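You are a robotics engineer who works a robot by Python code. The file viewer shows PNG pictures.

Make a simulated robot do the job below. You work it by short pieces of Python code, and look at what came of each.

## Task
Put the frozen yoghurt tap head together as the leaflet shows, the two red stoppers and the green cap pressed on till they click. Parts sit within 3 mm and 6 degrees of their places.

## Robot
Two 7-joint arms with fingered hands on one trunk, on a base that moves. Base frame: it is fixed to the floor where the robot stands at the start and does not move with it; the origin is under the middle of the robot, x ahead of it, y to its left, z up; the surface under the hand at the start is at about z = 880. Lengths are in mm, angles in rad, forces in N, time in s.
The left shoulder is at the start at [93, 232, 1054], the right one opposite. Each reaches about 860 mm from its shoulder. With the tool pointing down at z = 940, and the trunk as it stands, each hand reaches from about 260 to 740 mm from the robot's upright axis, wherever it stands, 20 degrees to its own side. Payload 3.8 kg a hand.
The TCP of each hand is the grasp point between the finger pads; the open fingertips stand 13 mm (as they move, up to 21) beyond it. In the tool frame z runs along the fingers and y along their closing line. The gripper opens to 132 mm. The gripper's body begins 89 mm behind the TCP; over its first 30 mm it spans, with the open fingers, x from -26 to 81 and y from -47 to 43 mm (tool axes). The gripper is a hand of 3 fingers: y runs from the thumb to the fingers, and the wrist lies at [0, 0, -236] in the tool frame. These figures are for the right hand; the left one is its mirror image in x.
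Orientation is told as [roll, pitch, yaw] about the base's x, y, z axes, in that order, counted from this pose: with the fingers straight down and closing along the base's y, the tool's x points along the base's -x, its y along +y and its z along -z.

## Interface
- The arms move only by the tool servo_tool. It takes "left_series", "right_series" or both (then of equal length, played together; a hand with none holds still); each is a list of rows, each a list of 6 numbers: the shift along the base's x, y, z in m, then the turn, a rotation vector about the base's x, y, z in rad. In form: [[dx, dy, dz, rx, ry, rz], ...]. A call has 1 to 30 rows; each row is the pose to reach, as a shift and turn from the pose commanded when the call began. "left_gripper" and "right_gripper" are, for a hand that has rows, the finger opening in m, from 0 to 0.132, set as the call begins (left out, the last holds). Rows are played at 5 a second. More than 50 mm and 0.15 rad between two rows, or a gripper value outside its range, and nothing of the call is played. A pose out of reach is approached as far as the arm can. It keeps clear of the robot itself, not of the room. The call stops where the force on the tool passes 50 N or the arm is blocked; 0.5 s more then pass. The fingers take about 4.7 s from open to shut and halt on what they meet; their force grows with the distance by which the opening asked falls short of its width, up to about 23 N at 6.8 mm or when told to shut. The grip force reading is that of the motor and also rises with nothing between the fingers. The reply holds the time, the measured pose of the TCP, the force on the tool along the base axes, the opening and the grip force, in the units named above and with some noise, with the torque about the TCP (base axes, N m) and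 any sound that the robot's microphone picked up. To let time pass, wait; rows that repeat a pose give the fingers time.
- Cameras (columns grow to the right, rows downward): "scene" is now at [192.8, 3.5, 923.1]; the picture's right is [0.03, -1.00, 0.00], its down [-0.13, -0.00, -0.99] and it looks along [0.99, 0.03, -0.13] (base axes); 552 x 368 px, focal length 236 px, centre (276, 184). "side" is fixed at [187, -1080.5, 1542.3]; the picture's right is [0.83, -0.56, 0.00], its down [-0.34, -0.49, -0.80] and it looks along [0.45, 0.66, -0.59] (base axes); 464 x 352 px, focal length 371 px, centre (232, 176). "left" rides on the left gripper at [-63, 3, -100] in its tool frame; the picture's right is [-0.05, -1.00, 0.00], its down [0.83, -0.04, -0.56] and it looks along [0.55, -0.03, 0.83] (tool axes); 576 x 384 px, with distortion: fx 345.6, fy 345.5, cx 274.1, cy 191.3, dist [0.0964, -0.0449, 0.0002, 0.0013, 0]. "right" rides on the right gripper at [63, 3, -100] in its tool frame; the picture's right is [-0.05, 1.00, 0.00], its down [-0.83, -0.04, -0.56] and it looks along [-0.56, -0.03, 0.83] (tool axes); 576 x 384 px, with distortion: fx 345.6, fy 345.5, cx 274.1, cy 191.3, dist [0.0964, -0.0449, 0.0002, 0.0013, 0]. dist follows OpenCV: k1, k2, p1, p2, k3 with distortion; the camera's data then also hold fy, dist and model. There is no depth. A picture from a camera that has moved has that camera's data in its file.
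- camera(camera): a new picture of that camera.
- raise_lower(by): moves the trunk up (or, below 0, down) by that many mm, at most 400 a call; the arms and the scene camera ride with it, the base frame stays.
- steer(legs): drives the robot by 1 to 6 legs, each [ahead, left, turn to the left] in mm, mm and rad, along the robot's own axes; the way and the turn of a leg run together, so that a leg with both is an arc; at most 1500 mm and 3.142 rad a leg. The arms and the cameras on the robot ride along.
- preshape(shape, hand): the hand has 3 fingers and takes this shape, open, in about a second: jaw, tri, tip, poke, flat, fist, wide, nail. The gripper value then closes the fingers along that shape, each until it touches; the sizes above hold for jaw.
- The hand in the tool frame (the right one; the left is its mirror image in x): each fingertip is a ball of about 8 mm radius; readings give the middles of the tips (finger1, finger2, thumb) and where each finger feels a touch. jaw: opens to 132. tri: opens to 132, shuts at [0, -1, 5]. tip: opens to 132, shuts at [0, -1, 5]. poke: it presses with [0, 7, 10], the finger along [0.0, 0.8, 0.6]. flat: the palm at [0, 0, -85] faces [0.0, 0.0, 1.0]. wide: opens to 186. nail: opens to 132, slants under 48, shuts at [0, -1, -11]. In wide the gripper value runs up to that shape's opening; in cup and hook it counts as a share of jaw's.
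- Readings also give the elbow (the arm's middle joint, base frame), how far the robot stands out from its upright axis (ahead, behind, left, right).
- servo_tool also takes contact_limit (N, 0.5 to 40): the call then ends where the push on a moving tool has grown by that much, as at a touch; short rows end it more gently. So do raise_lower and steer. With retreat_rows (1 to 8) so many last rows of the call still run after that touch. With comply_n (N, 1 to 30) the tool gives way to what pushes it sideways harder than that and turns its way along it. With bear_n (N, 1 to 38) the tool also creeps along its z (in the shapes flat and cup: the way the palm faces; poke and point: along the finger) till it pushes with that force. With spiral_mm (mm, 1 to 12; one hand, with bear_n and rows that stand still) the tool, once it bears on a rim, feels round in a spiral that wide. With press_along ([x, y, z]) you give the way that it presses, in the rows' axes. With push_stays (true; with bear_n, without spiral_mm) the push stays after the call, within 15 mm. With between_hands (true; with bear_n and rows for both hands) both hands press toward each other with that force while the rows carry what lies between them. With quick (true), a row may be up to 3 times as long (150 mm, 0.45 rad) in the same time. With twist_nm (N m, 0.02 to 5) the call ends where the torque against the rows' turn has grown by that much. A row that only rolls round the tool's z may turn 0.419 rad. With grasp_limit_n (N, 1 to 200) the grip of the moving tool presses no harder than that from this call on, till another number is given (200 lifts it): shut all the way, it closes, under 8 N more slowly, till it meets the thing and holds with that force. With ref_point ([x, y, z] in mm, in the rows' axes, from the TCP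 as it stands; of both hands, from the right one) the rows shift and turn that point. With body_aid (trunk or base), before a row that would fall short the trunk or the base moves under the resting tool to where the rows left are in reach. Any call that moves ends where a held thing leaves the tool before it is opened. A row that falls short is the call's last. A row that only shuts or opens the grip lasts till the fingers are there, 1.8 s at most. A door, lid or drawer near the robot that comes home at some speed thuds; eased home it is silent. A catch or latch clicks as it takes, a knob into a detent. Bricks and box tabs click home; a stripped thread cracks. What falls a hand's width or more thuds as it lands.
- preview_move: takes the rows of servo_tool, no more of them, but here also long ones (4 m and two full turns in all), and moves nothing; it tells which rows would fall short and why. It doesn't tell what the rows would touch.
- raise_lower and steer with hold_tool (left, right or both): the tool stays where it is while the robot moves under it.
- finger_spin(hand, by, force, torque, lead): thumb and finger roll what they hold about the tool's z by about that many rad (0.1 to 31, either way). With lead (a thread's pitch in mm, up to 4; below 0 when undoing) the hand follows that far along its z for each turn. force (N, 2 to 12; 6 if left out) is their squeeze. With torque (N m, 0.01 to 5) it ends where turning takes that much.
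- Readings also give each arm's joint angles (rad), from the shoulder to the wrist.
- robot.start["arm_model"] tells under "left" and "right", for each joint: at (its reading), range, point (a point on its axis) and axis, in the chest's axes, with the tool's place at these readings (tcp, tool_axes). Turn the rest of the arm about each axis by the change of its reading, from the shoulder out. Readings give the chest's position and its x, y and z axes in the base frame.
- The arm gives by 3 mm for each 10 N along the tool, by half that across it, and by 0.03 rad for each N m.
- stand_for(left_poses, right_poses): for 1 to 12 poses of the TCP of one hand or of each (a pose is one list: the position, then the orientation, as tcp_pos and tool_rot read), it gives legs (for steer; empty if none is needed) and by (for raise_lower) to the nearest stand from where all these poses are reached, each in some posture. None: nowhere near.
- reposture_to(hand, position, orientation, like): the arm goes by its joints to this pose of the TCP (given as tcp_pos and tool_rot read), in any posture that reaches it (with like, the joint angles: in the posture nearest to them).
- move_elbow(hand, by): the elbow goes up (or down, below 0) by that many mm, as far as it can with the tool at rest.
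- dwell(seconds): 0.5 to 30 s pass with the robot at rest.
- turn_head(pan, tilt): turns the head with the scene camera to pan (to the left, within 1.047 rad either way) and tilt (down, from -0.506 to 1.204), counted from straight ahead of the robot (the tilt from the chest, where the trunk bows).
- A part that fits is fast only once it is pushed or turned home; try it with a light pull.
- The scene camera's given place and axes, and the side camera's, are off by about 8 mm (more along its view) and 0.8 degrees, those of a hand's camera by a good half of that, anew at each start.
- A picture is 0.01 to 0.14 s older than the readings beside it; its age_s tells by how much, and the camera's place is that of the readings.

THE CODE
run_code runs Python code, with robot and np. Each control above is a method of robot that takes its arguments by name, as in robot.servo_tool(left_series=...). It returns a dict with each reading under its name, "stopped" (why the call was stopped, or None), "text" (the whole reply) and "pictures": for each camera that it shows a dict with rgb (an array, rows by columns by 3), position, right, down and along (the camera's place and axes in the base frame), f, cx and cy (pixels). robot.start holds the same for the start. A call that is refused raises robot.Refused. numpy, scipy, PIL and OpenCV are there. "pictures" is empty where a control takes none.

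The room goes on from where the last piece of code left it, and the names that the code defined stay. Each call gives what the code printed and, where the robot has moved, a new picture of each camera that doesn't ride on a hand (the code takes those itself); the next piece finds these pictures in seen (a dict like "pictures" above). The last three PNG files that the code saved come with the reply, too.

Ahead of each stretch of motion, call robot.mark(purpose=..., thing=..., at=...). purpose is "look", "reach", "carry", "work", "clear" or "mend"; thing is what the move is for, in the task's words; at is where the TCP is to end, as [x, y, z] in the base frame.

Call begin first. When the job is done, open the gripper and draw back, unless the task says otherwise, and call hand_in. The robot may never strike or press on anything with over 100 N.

Request:
begin()

```text
The code runs in /workdir/runs/start0.
time: 0.0
left_tcp_pos: [547.0, 171.3, 1126.4]
left_tool_rot: [-0.001, 0.001, 0.001]
left_contact_force: [-0.4, -0.3, -0.4]
left_moment: [0.0, -0.02, 0.0]
left_grip_width: 132.1
left_grip_force: 0.1
left_shape: jaw
left_fingertips: [[-12.3, 73.9, 5.0], [11.2, 73.9, 6.0], [0.0, -74.8, 4.1]]
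left_joint angles: [2.601, 1.007, -1.405, 1.152, 1.99, -2.011, 2.375]
left_elbow: [343.1, 342.9, 1226.0]
right_tcp_pos: [499.9, -246.8, 1110.4]
right_tool_rot: [-0.001, 0.001, 0.001]
right_contact_force: [0.1, 0.1, -0.1]
right_moment: [0.01, 0.0, -0.03]
right_grip_width: 131.6
right_grip_force: 0.1
right_shape: jaw
right_fingertips: [[13.1, 74.0, 4.5], [-11.3, 74.6, 5.1], [-0.4, -75.2, 4.2]]
right_joint angles: [2.763, -0.094, 1.672, 1.463, 1.117, 2.011, 0.665]
right_elbow: [317.5, -56.1, 1208.8]
trunk travel left (down, up): [-338.0, 143.0]
robot x, y, heading: [0.2, 2.8, -0.003]
stands out: [635.0, 280.0, 410.0, 331.0]
chest position: [49.4, -0.8, 1037.6]
chest axes: [[0.866, 0.0, -0.5], [0.0, 1.0, 0.0], [0.5, 0.0, 0.866]]
head pan, tilt: [0.035, 0.134]
at 0 s; pictures: scene, side
```

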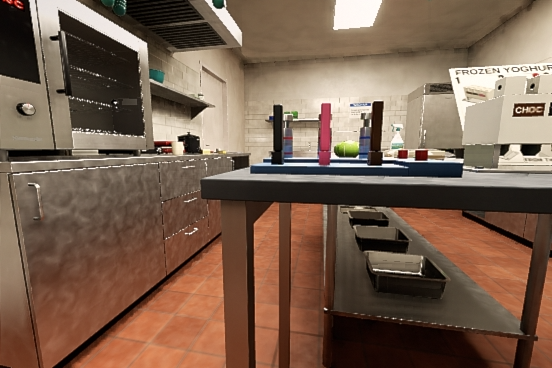

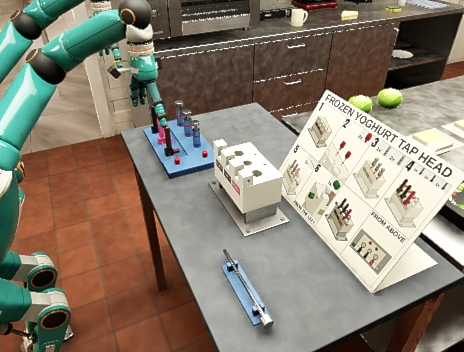

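```python
from PIL import Image
import cv2
print(robot.start.keys())
print(robot.start['arm_model'])
def save(p,name,scale=2,crop=None):
    a=p['rgb'] if isinstance(p,dict) else p
    if crop: a=a[crop[1]:crop[3],crop[0]:crop[2]]
    im=Image.fromarray(np.asarray(a).astype(np.uint8)); im=im.resize((int(im.width*scale),int(im.height*scale)),Image.LANCZOS); im.save(name)
P={}
for c in ['left','right','side','scene']:
    r=robot.camera(camera=c); P[c]=r['pictures'][c]
    print(c,{k:v for k,v in P[c].items() if k!='rgb'})
save(P['left'],'l.png');save(P['right'],'r.png');save(P['side'],'s.png',3)
```

```text
dict_keys(['stopped', 'text', 'time', 'left_tcp_pos', 'left_tool_rot', 'left_contact_force', 'left_moment', 'left_grip_width', 'left_grip_force', 'left_shape', 'left_fingertips', 'left_joint angles', 'left_elbow', 'right_tcp_pos', 'right_tool_rot', 'right_contact_force', 'right_moment', 'right_grip_width', 'right_grip_force', 'right_shape', 'right_fingertips', 'right_joint angles', 'right_elbow', 'trunk travel left (down, up)', 'robot x, y, heading', 'stands out', 'chest position', 'chest axes', 'head pan, tilt', 'pictures', 'arm_model'])
{'left': {'at': [2.60054, 1.00723, -1.40482, 1.15139, 1.9902, -2.0101, 2.37504], 'range': [[-1.15192, 2.96706], [-0.40143, 2.56563], [-2.56563, 2.56563], [0.03491, 2.51327], [-2.86234, 2.86234], [-2.00713, 2.00713], [-3.00197, 3.00197]], 'point': [[20.0, 173.9, 0.0], [30.5, 231.7, 36.2], [68.4, 273.1, 115.0], [162.3, 343.0, 310.2], [202.2, 303.5, 392.6], [269.3, 171.7, 530.7], [296.8, 171.7, 483.1]], 'axis': [[0.0, -0.9553, -0.2955], [-0.8572, -0.1522, 0.492], [-0.3915, -0.4281, -0.8145], [0.9007, 0.0029, -0.4345], [-0.3314, 0.6511, -0.6828], [-0.6233, -0.6944, -0.3596], [-0.5001, 0.0004, 0.866]], 'slides': [False, False, False, False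, False, False, False], 'tcp': [387.4, 171.6, 326.1], 'tool_axes': [[-0.866, -0.001, -0.5001], [-0.0006, 1.0, -0.0008], [0.5001, -0.0004, -0.866]]}, 'right': {'at': [2.76338, -0.09338, 1.67272, 1.46189, 1.11666, 2.00992, 0.66549], 'range': [[-1.15192, 2.96706], [-0.40143, 2.56563], [-2.56563, 2.56563], [0.03491, 2.51327], [-2.86234, 2.86234], [-2.00713, 2.00713], [-3.00197, 3.00197]], 'point': [[20.0, -173.9, 0.0], [27.5, -231.3, 37.6], [60.5, -171.3, 105.9], [144.5, -54.6, 282.4], [179.6, -101.7, 363.0], [234.4, -245.8, 494.1], [261.9, -245.8, 446.5]], 'axis': [[0.0, -0.9553, 0.2955], [0.9293, -0.1091, -0.3528], [0.3411, 0.6199, 0.7067], [0.9101, -0.0296, -0.4133], [0.271, -0.7121, 0.6476], [0.6809, 0.6174, 0.3939], [0.5005, 0.0003, -0.8657]], 'slides': [False, False, False, False, False, False, False], 'tcp': [352.7, -245.8, 289.5], 'tool_axes': [[-0.8657, 0.0001, -0.5005], [0.0, 1.0, 0.0003], [0.5005, 0.0003, -0.8657]]}}
left {'position': array([ 610.1,  175.4, 1226.6]), 'right': array([ 5.330e-02, -9.986e-01,  3.000e-04]), 'down': array([-0.8308, -0.0442,  0.5548]), 'along': array([-0.5539, -0.0298, -0.832 ]), 'f': 345.6, 'cx': 274.1, 'cy': 191.3, 'fy': 345.5, 'dist': array([ 0.0964, -0.0449,  0.0002,  0.0013,  0.    ]), 'model': 'radial', 'age_s': 0.107}
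right {'position': array([ 436.1, -242.5, 1211.9]), 'right': array([ 5.220e-02,  9.986e-01, -1.000e-04]), 'down': array([ 0.8303, -0.0432,  0.5555]), 'along': array([ 0.5548, -0.0291, -0.8315]), 'f': 345.6, 'cx': 274.1, 'cy': 191.3, 'fy': 345.5, 'dist': array([ 0.0964, -0.0449,  0.0002,  0.0013,  0.    ]), 'model': 'radial', 'age_s': 0.104}
side {'position': array([  187. , -1080.5,  1542.3]), 'right': array([ 0.8263, -0.5632,  0.    ]), 'down': array([-0.3351, -0.4916, -0.8038]), 'along': array([ 0.4527,  0.6642, -0.5949]), 'f': 370.6, 'cx': 232.0, 'cy': 176.0, 'age_s': 0.073}
scene {'position': array([192.8,   3.5, 923.1]), 'right': array([ 0.0344, -0.9994,  0.    ]), 'down': array([-0.1342, -0.0046, -0.9909]), 'along': array([ 0.9904,  0.0341, -0.1342]), 'f': 235.7, 'cx': 276.0, 'cy': 184.0, 'age_s': 0.092}
at 0 s; pictures: l.png, r.png, s.png
```

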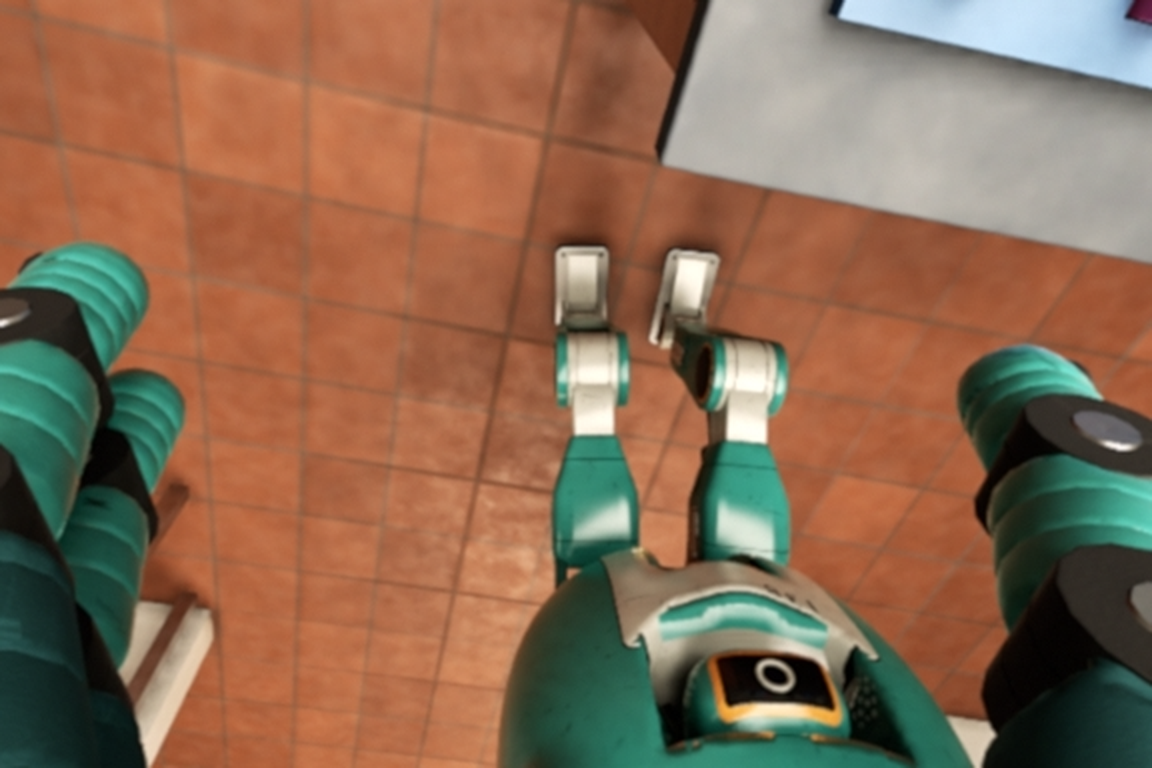

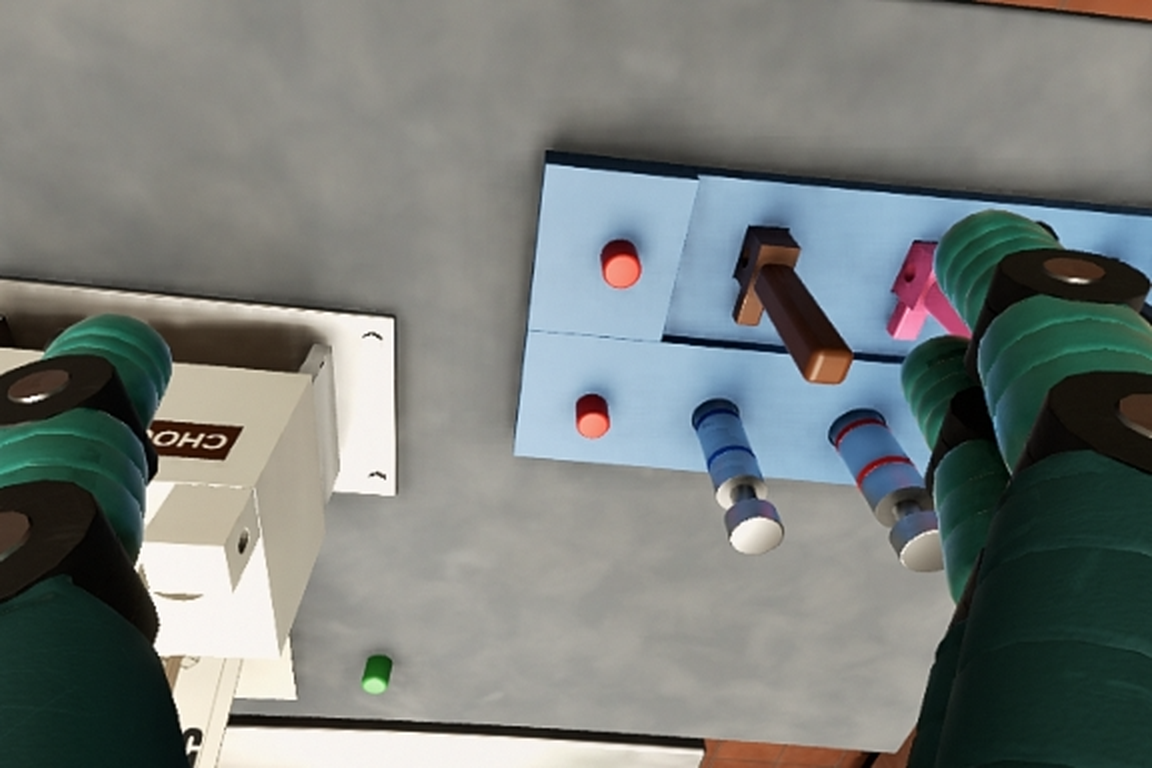

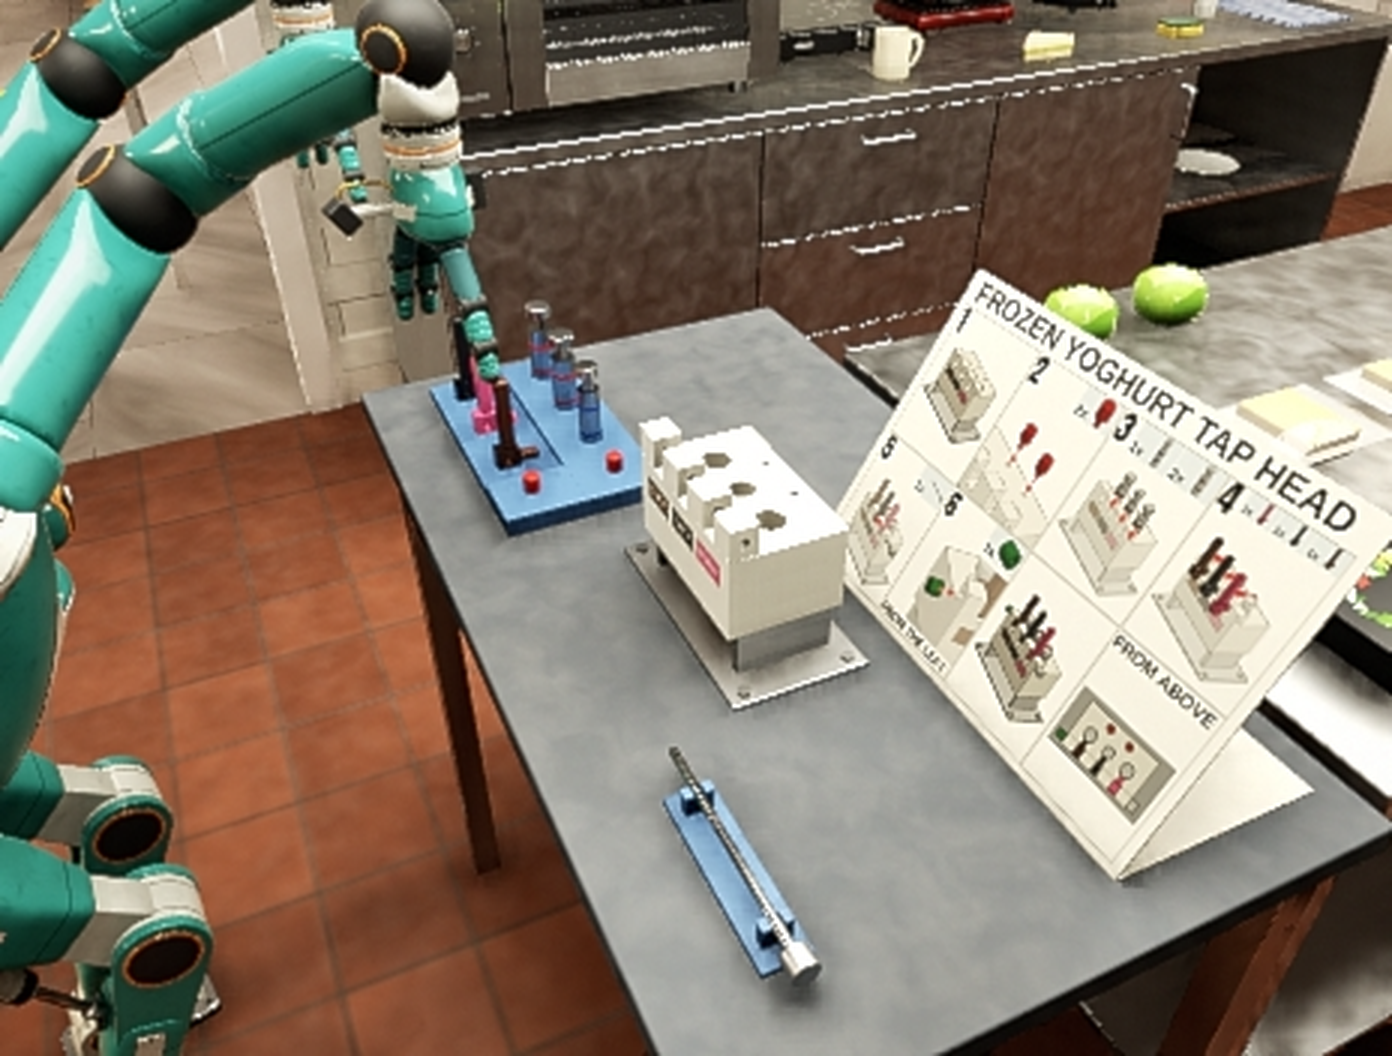

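```python
def ray(p,u,v):
    if 'dist' in p:
        K=np.array([[p['f'],0,p['cx']],[0,p['fy'],p['cy']],[0,0,1]])
        x,y=cv2.undistortPoints(np.array([[[u,v]]],float),K,np.array(p['dist'])).ravel()
    else: x,y=(u-p['cx'])/p['f'],(v-p['cy'])/p['f']
    d=np.array(p['along'])+x*np.array(p['right'])+y*np.array(p['down'])
    return np.array(p['position'],float),d/np.linalg.norm(d)
def onz(p,u,v,z):
    o,d=ray(p,u,v); return o+d*(z-o[2])/d[2]
def proj(p,X):
    X=np.atleast_2d(np.array(X,float))-p['position']
    c=np.stack([X@p['right'],X@p['down'],X@p['along']],1)
    if 'dist' in p:
        K=np.array([[p['f'],0,p['cx']],[0,p['fy'],p['cy']],[0,0,1]])
        return cv2.projectPoints(c,np.zeros(3),np.zeros(3),K,np.array(p['dist']))[0].reshape(-1,2)
    return np.stack([p['cx']+p['f']*c[:,0]/c[:,2],p['cy']+p['f']*c[:,1]/c[:,2]],1)
def tri(obs):
    A=np.zeros((3,3));b=np.zeros(3)
    for p,u,v in obs:
        o,d=ray(p,u,v);M=np.eye(3)-np.outer(d,d);A+=M;b+=M@o
    X=np.linalg.solve(A,b)
    return X,[np.round(proj(p,X)[0]-(u,v),1) for p,u,v in obs]
def shot(c,n=4):
    ps=[robot.camera(camera=c)['pictures'][c] for i in range(n)]
    p=dict(ps[-1]); p['rgb']=np.mean([q['rgb'].astype(float) for q in ps],0)
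    for k in ['position','right','down','along']: p[k]=np.mean([q[k] for q in ps],0)
    return p
np.set_printoptions(precision=3,suppress=True,linewidth=150)
S0=shot('side',10); C0=shot('scene',10); R0=shot('right',6)
for n,(u,v) in dict(tblNL=(362,395),tblFL=(768,308),plateNR=(735,708),plateFR=(868,661),plateNL=(626,547),rodtrayNL=(663,803),rodtrayNR=(762,975),trayNR=(510,533),leafR=(1120,878),leafback=(1312,790)).items():
    print(n,onz(S0,u/3,v/3,880))
for n,(u,v) in dict(plateNL=(395,316),plateFL=(396,494),trayNR=(547,152),green=(378,665)).items():
    print(n,onz(R0,u/2,v/2,880))
save(S0,'s.png',6,(270,80,464,300)); save(C0,'c.png',4,(230,50,552,200))
```

```text
tblNL [511.752 104.284 880.   ]
tblFL [1056.985   21.196  880.   ]
plateNR [ 577.448 -564.521  880.   ]
plateFR [ 704.957 -583.803  880.   ]
plateNL [ 616.771 -328.293  880.   ]
rodtrayNL [ 475.118 -613.787  880.   ]
rodtrayNR [ 451.774 -768.046  880.   ]
trayNR [ 533.309 -243.698  880.   ]
leafR [ 704.325 -850.352  880.   ]
leafback [ 889.183 -880.955  880.   ]
plateNL [ 610.02  -334.519  880.   ]
plateFL [ 738.443 -356.315  880.   ]
trayNR [ 527.75  -247.954  880.   ]
green [ 913.432 -399.631  880.   ]
at 0 s; pictures: s.png, c.png
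```

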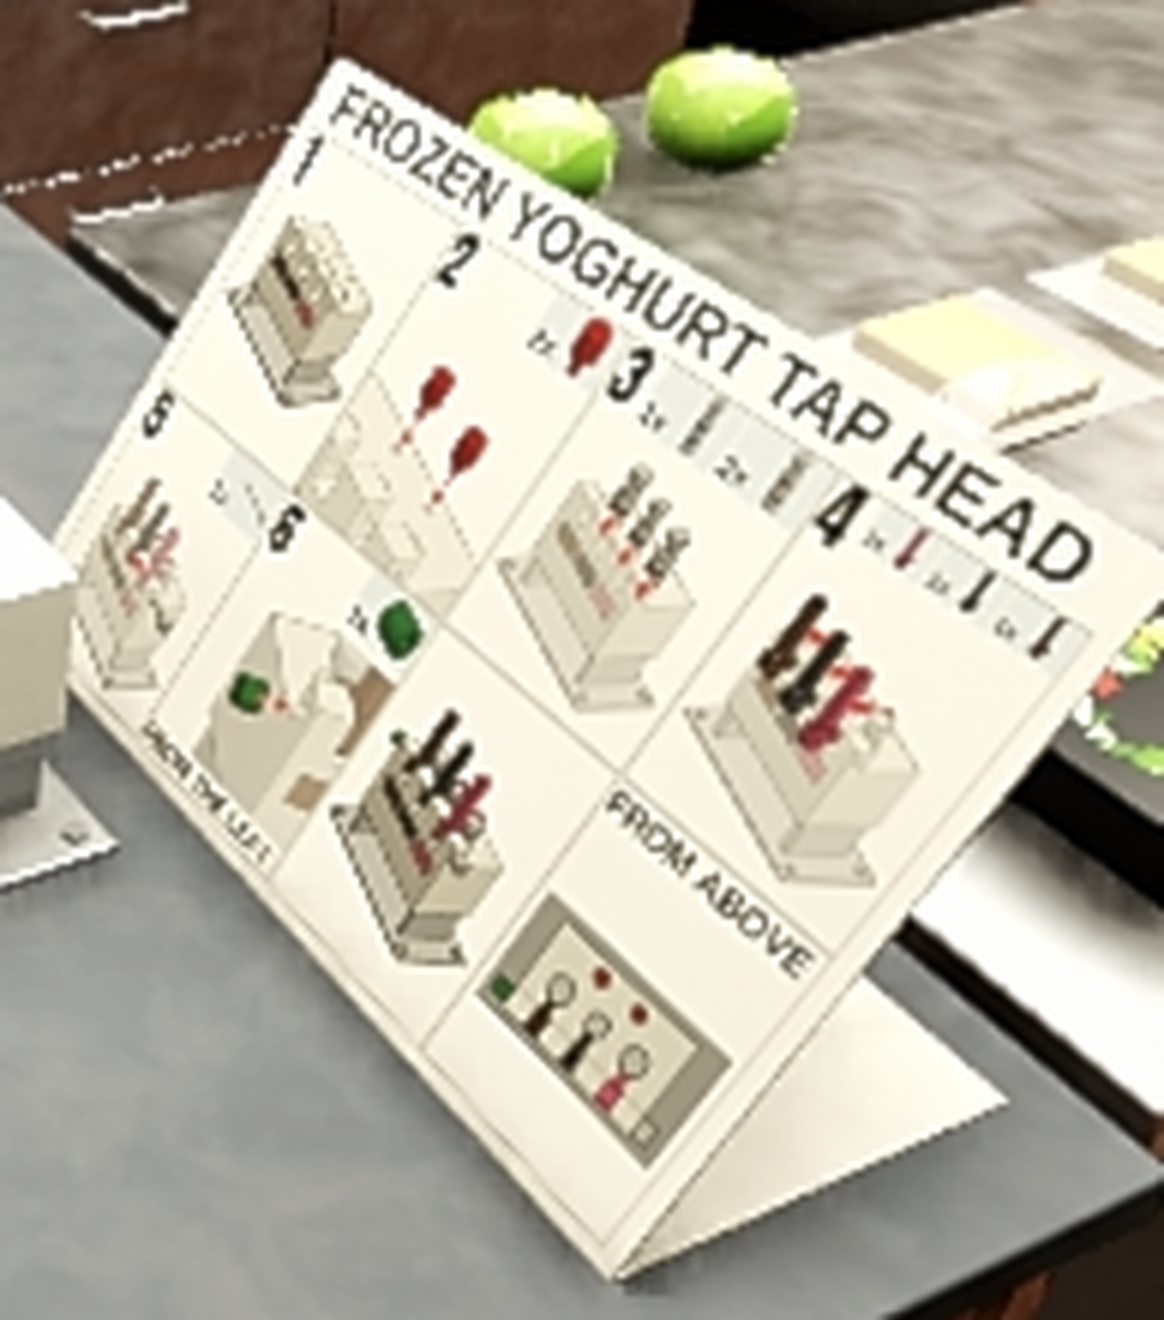

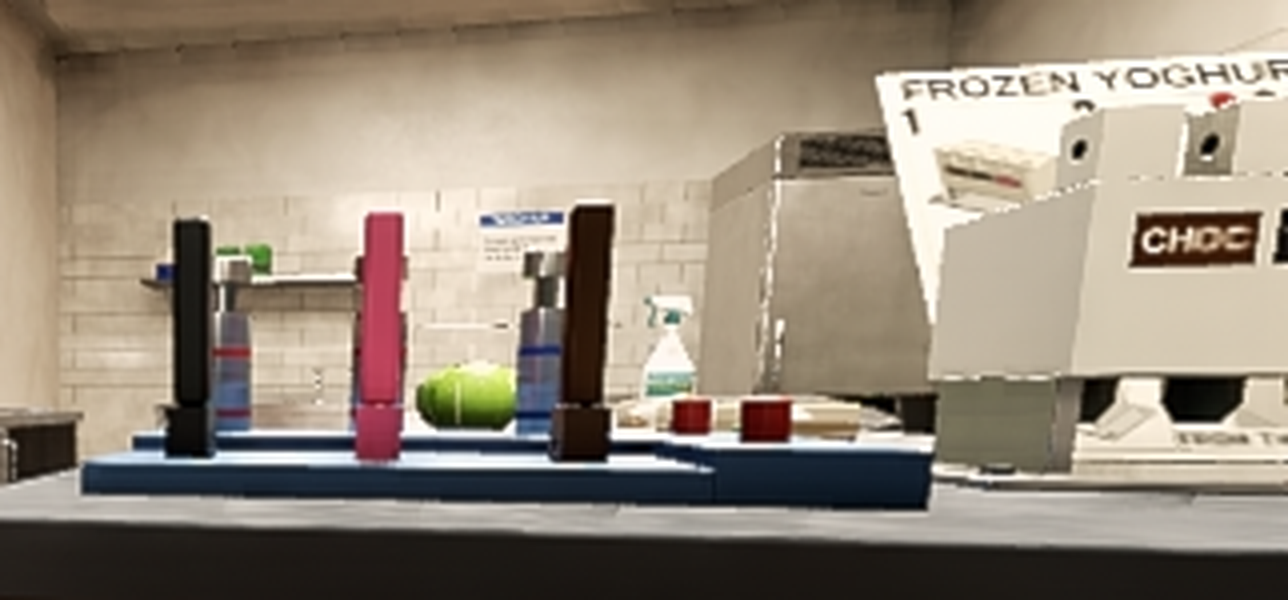

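```python
L0=P['left']
obs=dict(stA=[(R0,311,135),(C0,421.5,149.5),(S0,531/3,475/3)],
 stB=[(R0,296.5,211),(C0,402.75,149.5),(S0,614/3,455/3)],
 pBlue=[(R0,378.5,267.5),(C0,366.5,112.5),(S0,586/3,364/3)],
 pRed1=[(R0,462.5,275.5),(C0,230+382/4,50+254/4),(S0,561/3,333/3)],
 pRed2=[(C0,230+232/4,50+258/4),(S0,537/3,304/3)],
 brown=[(R0,414,183),(C0,378,101.25),(S0,501/3,383/3)],
 corner=[(L0,331,82),(S0,362/3,395/3),(C0,201,179)],
 earhole=[(R0,122,270),(C0,230+1079/4,50+150/4)],
 bodyTFL=[(R0,128,244),(C0,230+1098/4,50+181/4)],
 bodyTBL=[(R0,140,329),(C0,230+945/4,50+228/4),(S0,750/3,426/3)],
)
for k,o in obs.items(): print(k,*tri(o))
print(onz(L0,331,82,880),onz(L0,575,131,880))
# rectify leaflet
src=np.float32([[338,58],[1235,540],[612,1285],[-20,655]])/6+np.float32([270,80])-0.5
H=cv2.getPerspectiveTransform(src,np.float32([[0,0],[1400,0],[1400,900],[0,900]]))
save(np.clip(cv2.warpPerspective(S0['rgb'].astype(np.float32),H,(1400,900),flags=cv2.INTER_CUBIC),0,255),'leaf.png',1)
save(R0,'cap.png',10,(160,310,220,365))
save(S0,'s.png',7,(130,90,300,245))
```

```text
stA [ 573.002 -215.368  922.793] [array([0.8, 3.4]), array([2.5, 2.8]), array([-0.8, -1.1])]
stB [ 660.589 -229.733  922.513] [array([0.8, 4.1]), array([2.2, 2.9]), array([-1. , -1.1])]
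pBlue [ 671.879 -160.501  993.768] [array([2.2, 4.2]), array([2., 3.]), array([-1., -1.])]
pRed1 [684.557 -84.317 993.718] [array([5.2, 4.4]), array([2.5, 3.2]), array([-0.8, -0.8])]
pRed2 [697.142  -6.336 996.281] [array([1.1, 2. ]), array([-0.6, -1.3])]
brown [ 580.859 -146.823  995.861] [array([0.9, 2.9]), array([2.4, 4. ]), array([-1.1, -1.7])]
corner [512.567 114.447 881.306] [array([-0.2, -0.5]), array([-0.9, -1.6]), array([2.8, 3.5])]
earhole [ 621.022 -361.474 1031.016] [array([2.3, 1.2]), array([ 1.4, -0.1])]
bodyTFL [ 609.396 -359.939 1015.797] [array([1.5, 0.8]), array([ 1., -0.])]
bodyTBL [ 720.102 -382.23  1012.52 ] [array([-0.6,  4. ]), array([1.1, 2.3]), array([-0.8, -0.9])]
[511.72  113.922 880.   ] [ 470.887 -143.775  880.   ]
at 0 s; pictures: leaf.png, cap.png, s.png
```

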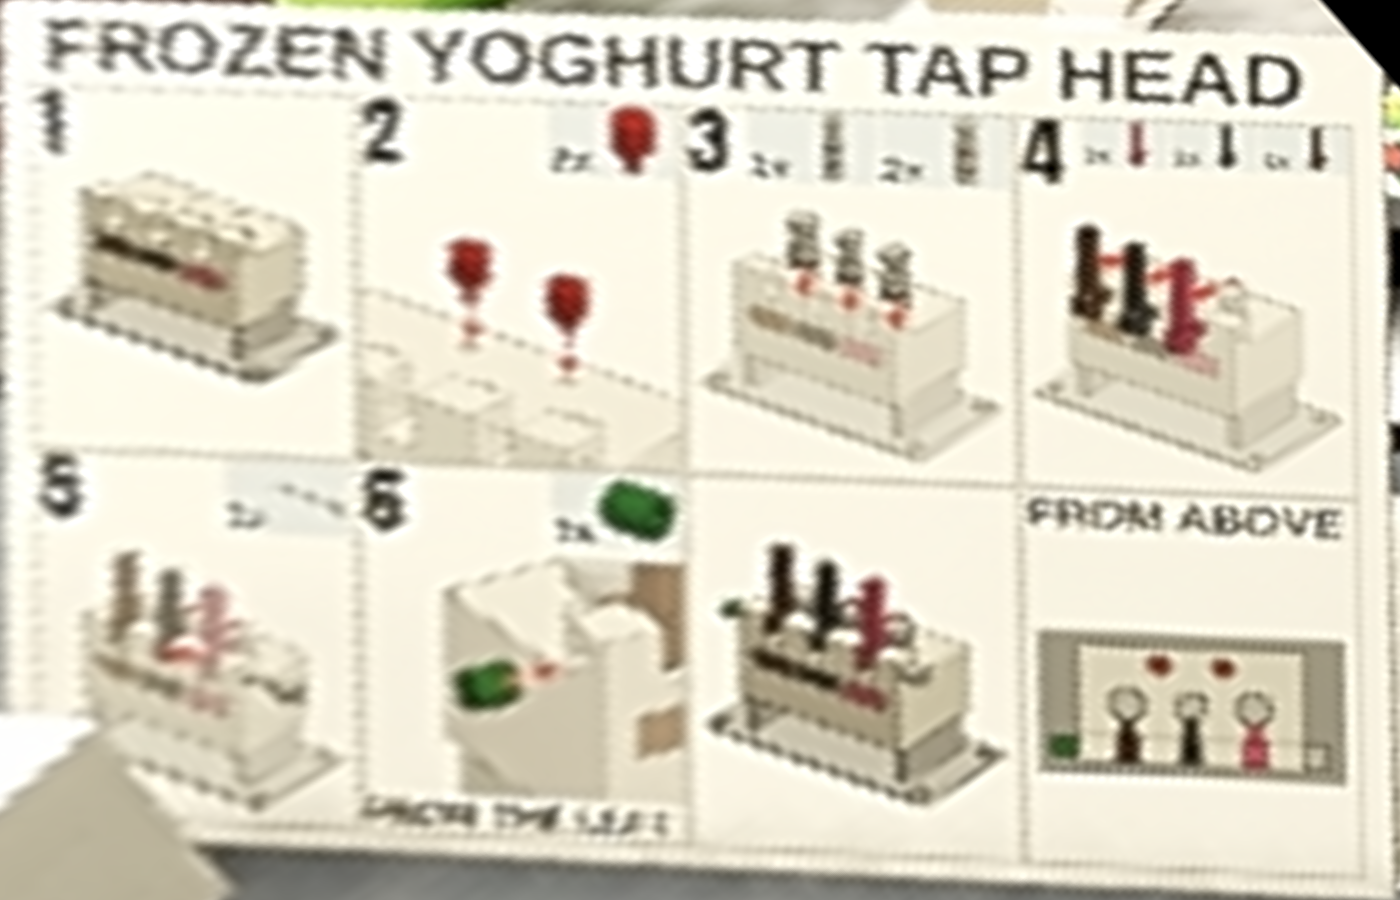

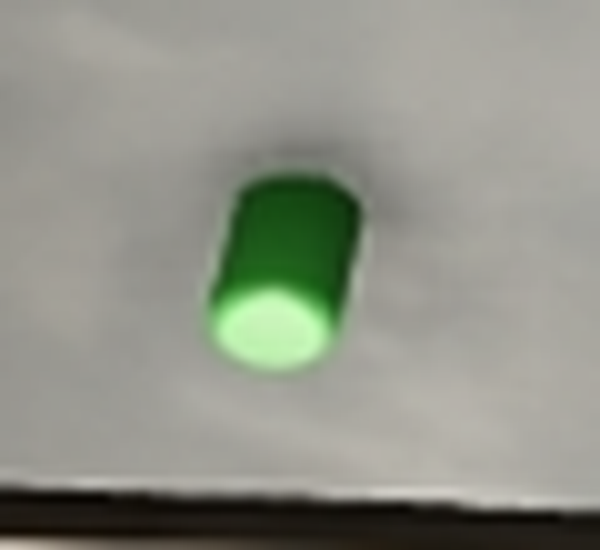

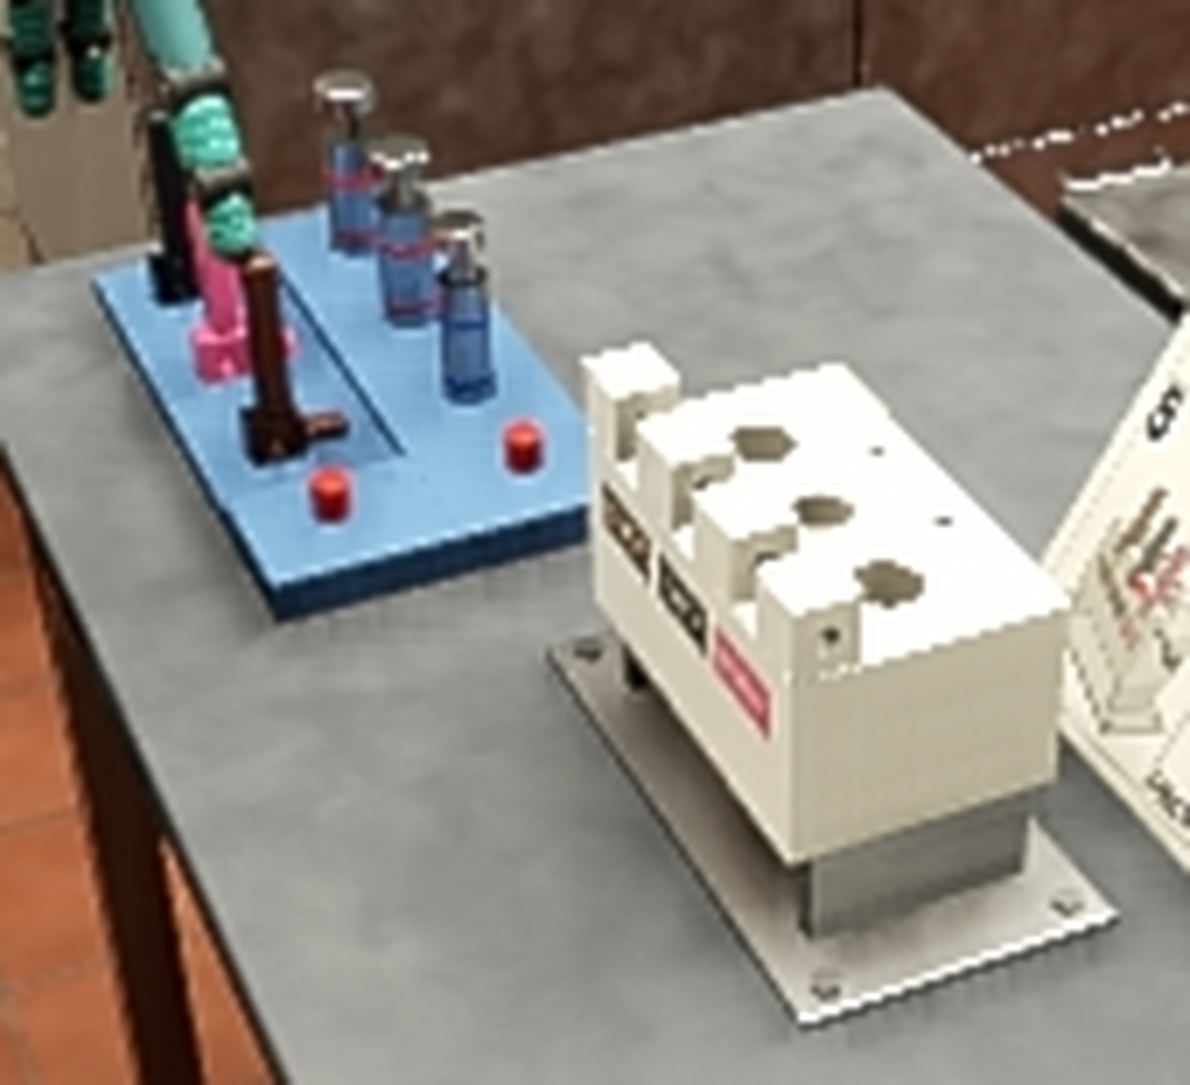

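```python
robot.mark(purpose="reach",thing="red stopper",at=[573,-215,915])
r=robot.raise_lower(by=140); print(r['text'])
R1=shot('right',4); L1=shot('left',4); C1=shot('scene',4)
print({k:v for k,v in C1.items() if k!='rgb'})
save(R1,'r.png');save(L1,'l.png');save(C1,'c.png',2)
```

```text
time: 2.6
left_tcp_pos: [551.5, 172.6, 1262.3]
left_tool_rot: [0.0, 0.003, 0.004]
left_contact_force: [0.2, 1.2, -0.5]
left_moment: [-0.01, 0.03, 0.01]
left_grip_width: 132.1
left_grip_force: 0.1
left_shape: jaw
left_fingertips: [[-12.3, 73.9, 5.0], [11.2, 73.9, 6.0], [0.0, -74.8, 4.1]]
left_joint angles: [2.155, 0.709, -1.367, 0.696, 1.866, -2.009, 2.091]
left_elbow: [302.4, 281.7, 1363.8]
right_tcp_pos: [502.6, -245.2, 1247.8]
right_tool_rot: [-0.001, 0.006, 0.002]
right_contact_force: [0.2, 0.8, 0.4]
right_moment: [-0.02, -0.02, -0.03]
right_grip_width: 131.6
right_grip_force: 0.0
right_shape: jaw
right_fingertips: [[13.1, 74.0, 4.5], [-11.3, 74.6, 5.1], [-0.4, -75.2, 4.2]]
right_joint angles: [2.321, -0.038, 1.784, 1.159, 1.264, 2.011, 0.864]
right_elbow: [279.3, -96.1, 1351.7]
trunk travel left (down, up): [-478.0, 3.0]
robot x, y, heading: [0.4, 2.8, -0.003]
stands out: [638.0, 280.0, 345.0, 331.0]
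chest position: [-12.8, 0.4, 1180.4]
chest axes: [[0.9903, -0.0001, -0.1388], [0.0, 1.0, -0.0003], [0.1388, 0.0003, 0.9903]]
head pan, tilt: [0.035, 0.134]
{'position': array([ 213.1,    3.9, 1098.4]), 'right': array([ 0.034, -0.999,  0.   ]), 'down': array([-0.136, -0.005, -0.991]), 'along': array([ 0.99 ,  0.034, -0.136]), 'f': 235.7, 'cx': 276.0, 'cy': 184.0, 'age_s': 0.082}
at 3 s; pictures: scene, side, r.png, l.png, c.png
```

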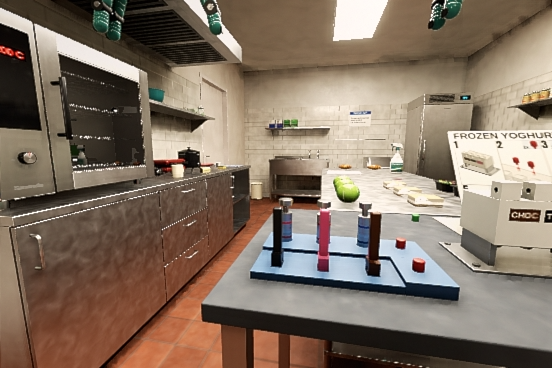

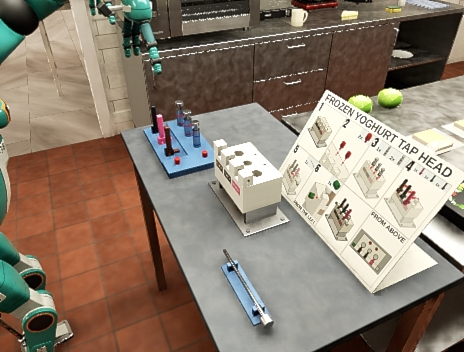

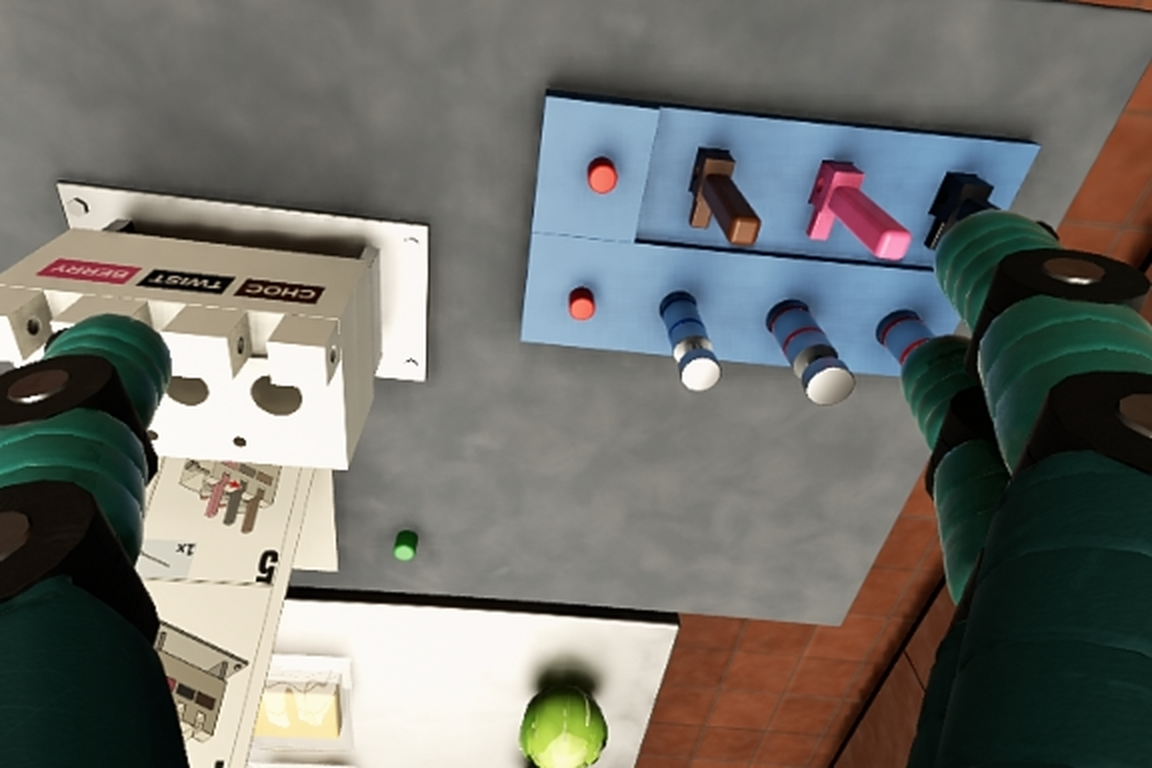

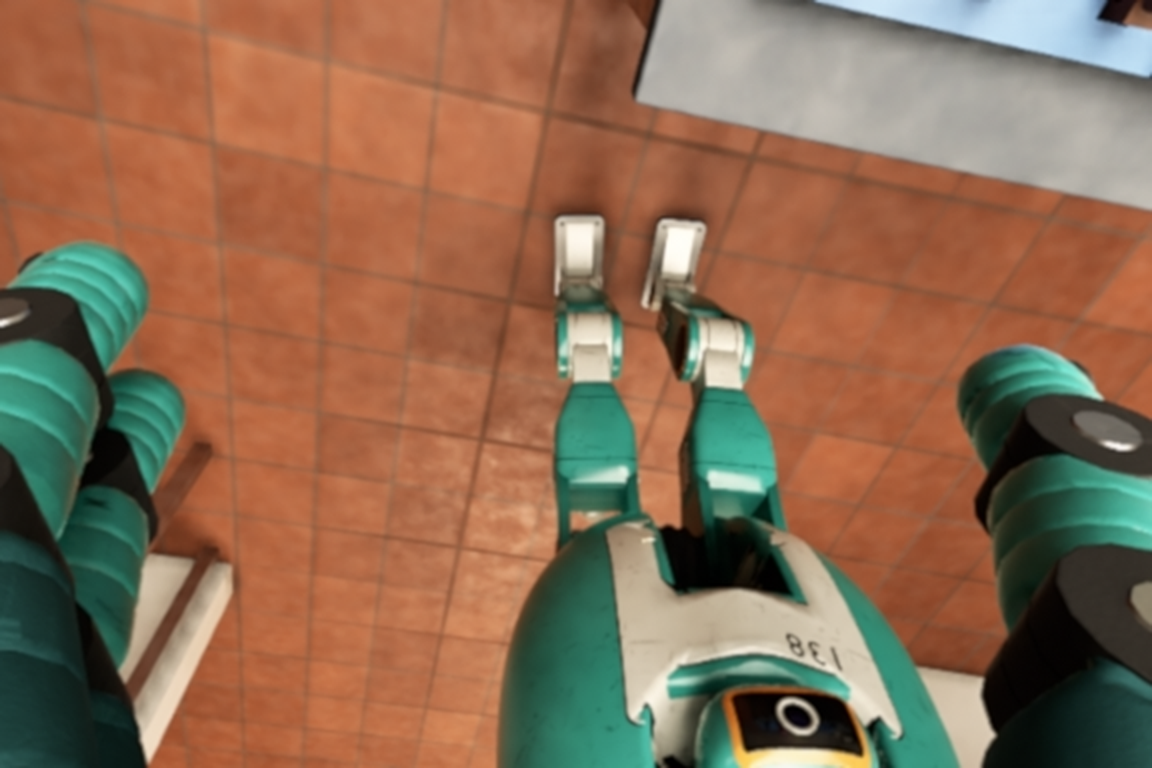

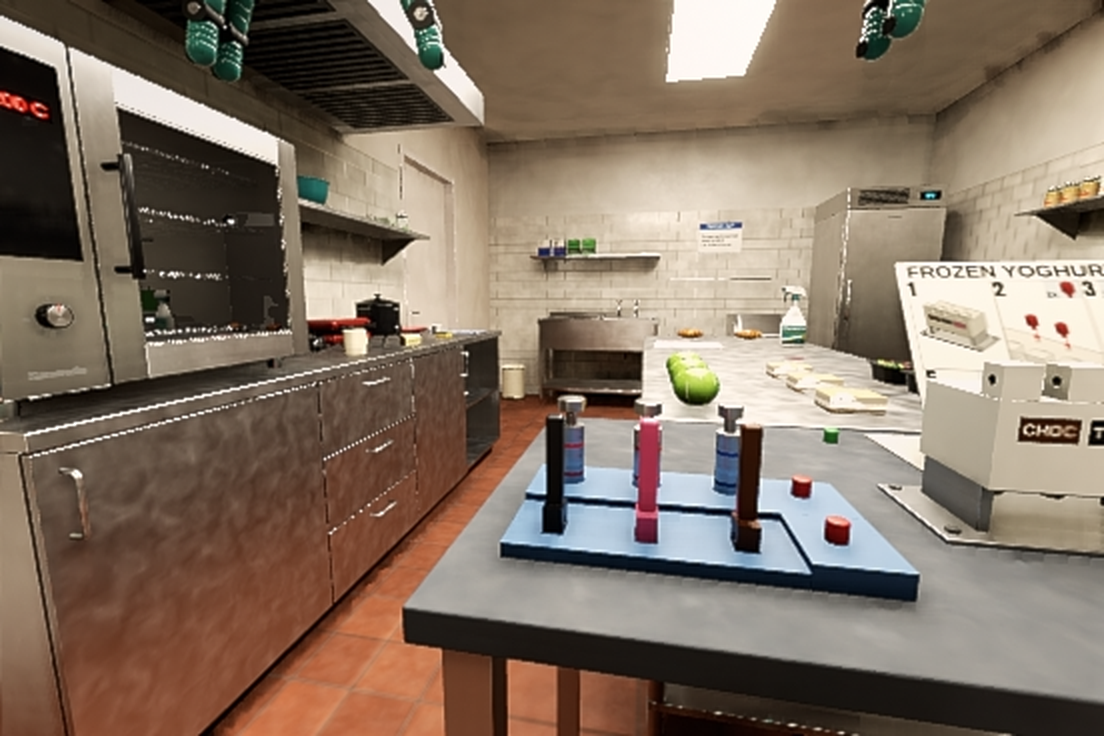

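```python
from scipy.spatial.transform import Rotation as Rot
from scipy.optimize import least_squares
AM=robot.start['arm_model']
R00=np.diag([-1.,1,-1])
def rpy2R(a): return Rot.from_euler('xyz',a).as_matrix()@R00
def R2rpy(R): return Rot.from_matrix(R@R00.T).as_euler('xyz')
def fk(h,q):
    m=AM[h];R=np.eye(3);t=np.zeros(3);pts=[]
    for i in range(7):
        p=np.array(m['point'][i]);a=np.array(m['axis'][i]);a=a/np.linalg.norm(a)
        pts.append(R@p+t)
        Ri=Rot.from_rotvec(a*(q[i]-m['at'][i])).as_matrix()
        t=t+R@(p-Ri@p);R=R@Ri
    return R@np.array(m['tcp'])+t,R@np.array(m['tool_axes']).T,np.array(pts)
def ik(h,p,R,cp,cR,q0):
    pc=cR.T@(np.array(p)-cp);Rc=cR.T@R;rg=np.array(AM[h]['range'])
    q0=np.clip(q0,rg[:,0]+.011,rg[:,1]-.011)
    def f(q):
        a,b,_=fk(h,q);return np.r_[a-pc,200*Rot.from_matrix(b@Rc.T).as_rotvec(),0.3*(q-q0)]
    s=least_squares(f,q0,bounds=(rg[:,0]+.01,rg[:,1]-.01),max_nfev=60)
    return s.x,np.linalg.norm(s.fun[:6]),fk(h,s.x)[2]@cR.T+cp
cR=np.array(r['chest axes']).T;cp=np.array(r['chest position'])
for h in ['left','right']:
    a,b,pts=fk(h,r[h+'_joint angles']);print(cR@a+cp,R2rpy(cR@b),(pts@cR.T+cp)[[1,3,5]])
def ony(p,u,v,y):
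    o,d=ray(p,u,v); return o+d*(y-o[1])/d[1]
S1=shot('side',4); save(S1,'s.png',4,(0,0,200,352))
for uv in [(10,110),(12,150),(8,190),(50,270),(60,320),(72,330)]: print(uv,ony(S1,*uv,0),ony(S1,*uv,-120))
TH=np.radians(-9.0); RT=Rot.from_euler('z',TH).as_matrix(); OT=np.array([512,114,0.])
def T2B(p): return RT@np.array(p,float)+OT
def B2T(p): return (np.array(p,float)-OT)@RT
print(B2T(onz(S1,800/3,960/3,900)),B2T(onz(S1,673/3,750/3,900)))
print(tri([(R0,187.3,342.8),(R1,202.5,276.5),(C1,415.5,215)]))
print([B2T(onz(R1,u/2,v/2,880)) for u,v in [(337,571),(332,470),(841,624)]])
print(B2T(tri([(C1,448,131),(C0,449,68.5),(S0,326,89.5)])[0]))
```

```text
[ 550.45   172.616 1261.329] [-0.002  0.006  0.004] [[  28.057  233.947 1205.143]
 [ 305.986  279.499 1364.861]
 [ 551.937  173.138 1497.558]]
[ 502.002 -245.357 1247.728] [-0.001  0.006  0.001] [[  26.307 -232.382 1208.098]
 [ 282.377  -94.364 1350.264]
 [ 503.473 -244.939 1484.057]]
(10, 110) [ 204.263    0.    1094.125] [ 202.346 -120.    1143.899]
(12, 150) [172.034   0.    979.042] [ 173.696 -120.    1041.597]
(8, 190) [121.915   0.    857.137] [ 129.143 -120.     933.231]
(50, 270) [136.572   0.    484.726] [ 142.173 -120.     602.18 ]
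(60, 320) [ 97.271   0.    207.843] [ 107.236 -120.     356.047]
(72, 330) [120.473   0.    114.72 ] [ 127.861 -120.     273.266]
[  98.849 -892.314  900.   ] [  98.656 -696.444  900.   ]
(array([ 909.722, -394.086,  907.048]), [array([1.1, 4.7]), array([ 1.4, -0.8]), array([2. , 1.5])])
[array([ 536.026, -512.55 ,  880.   ]), array([ 406.64 , -510.308,  880.   ]), array([554.971,  -2.311, 880.   ])]
[ 480.449 -504.118 1152.65 ]
at 3 s; pictures: s.png
```

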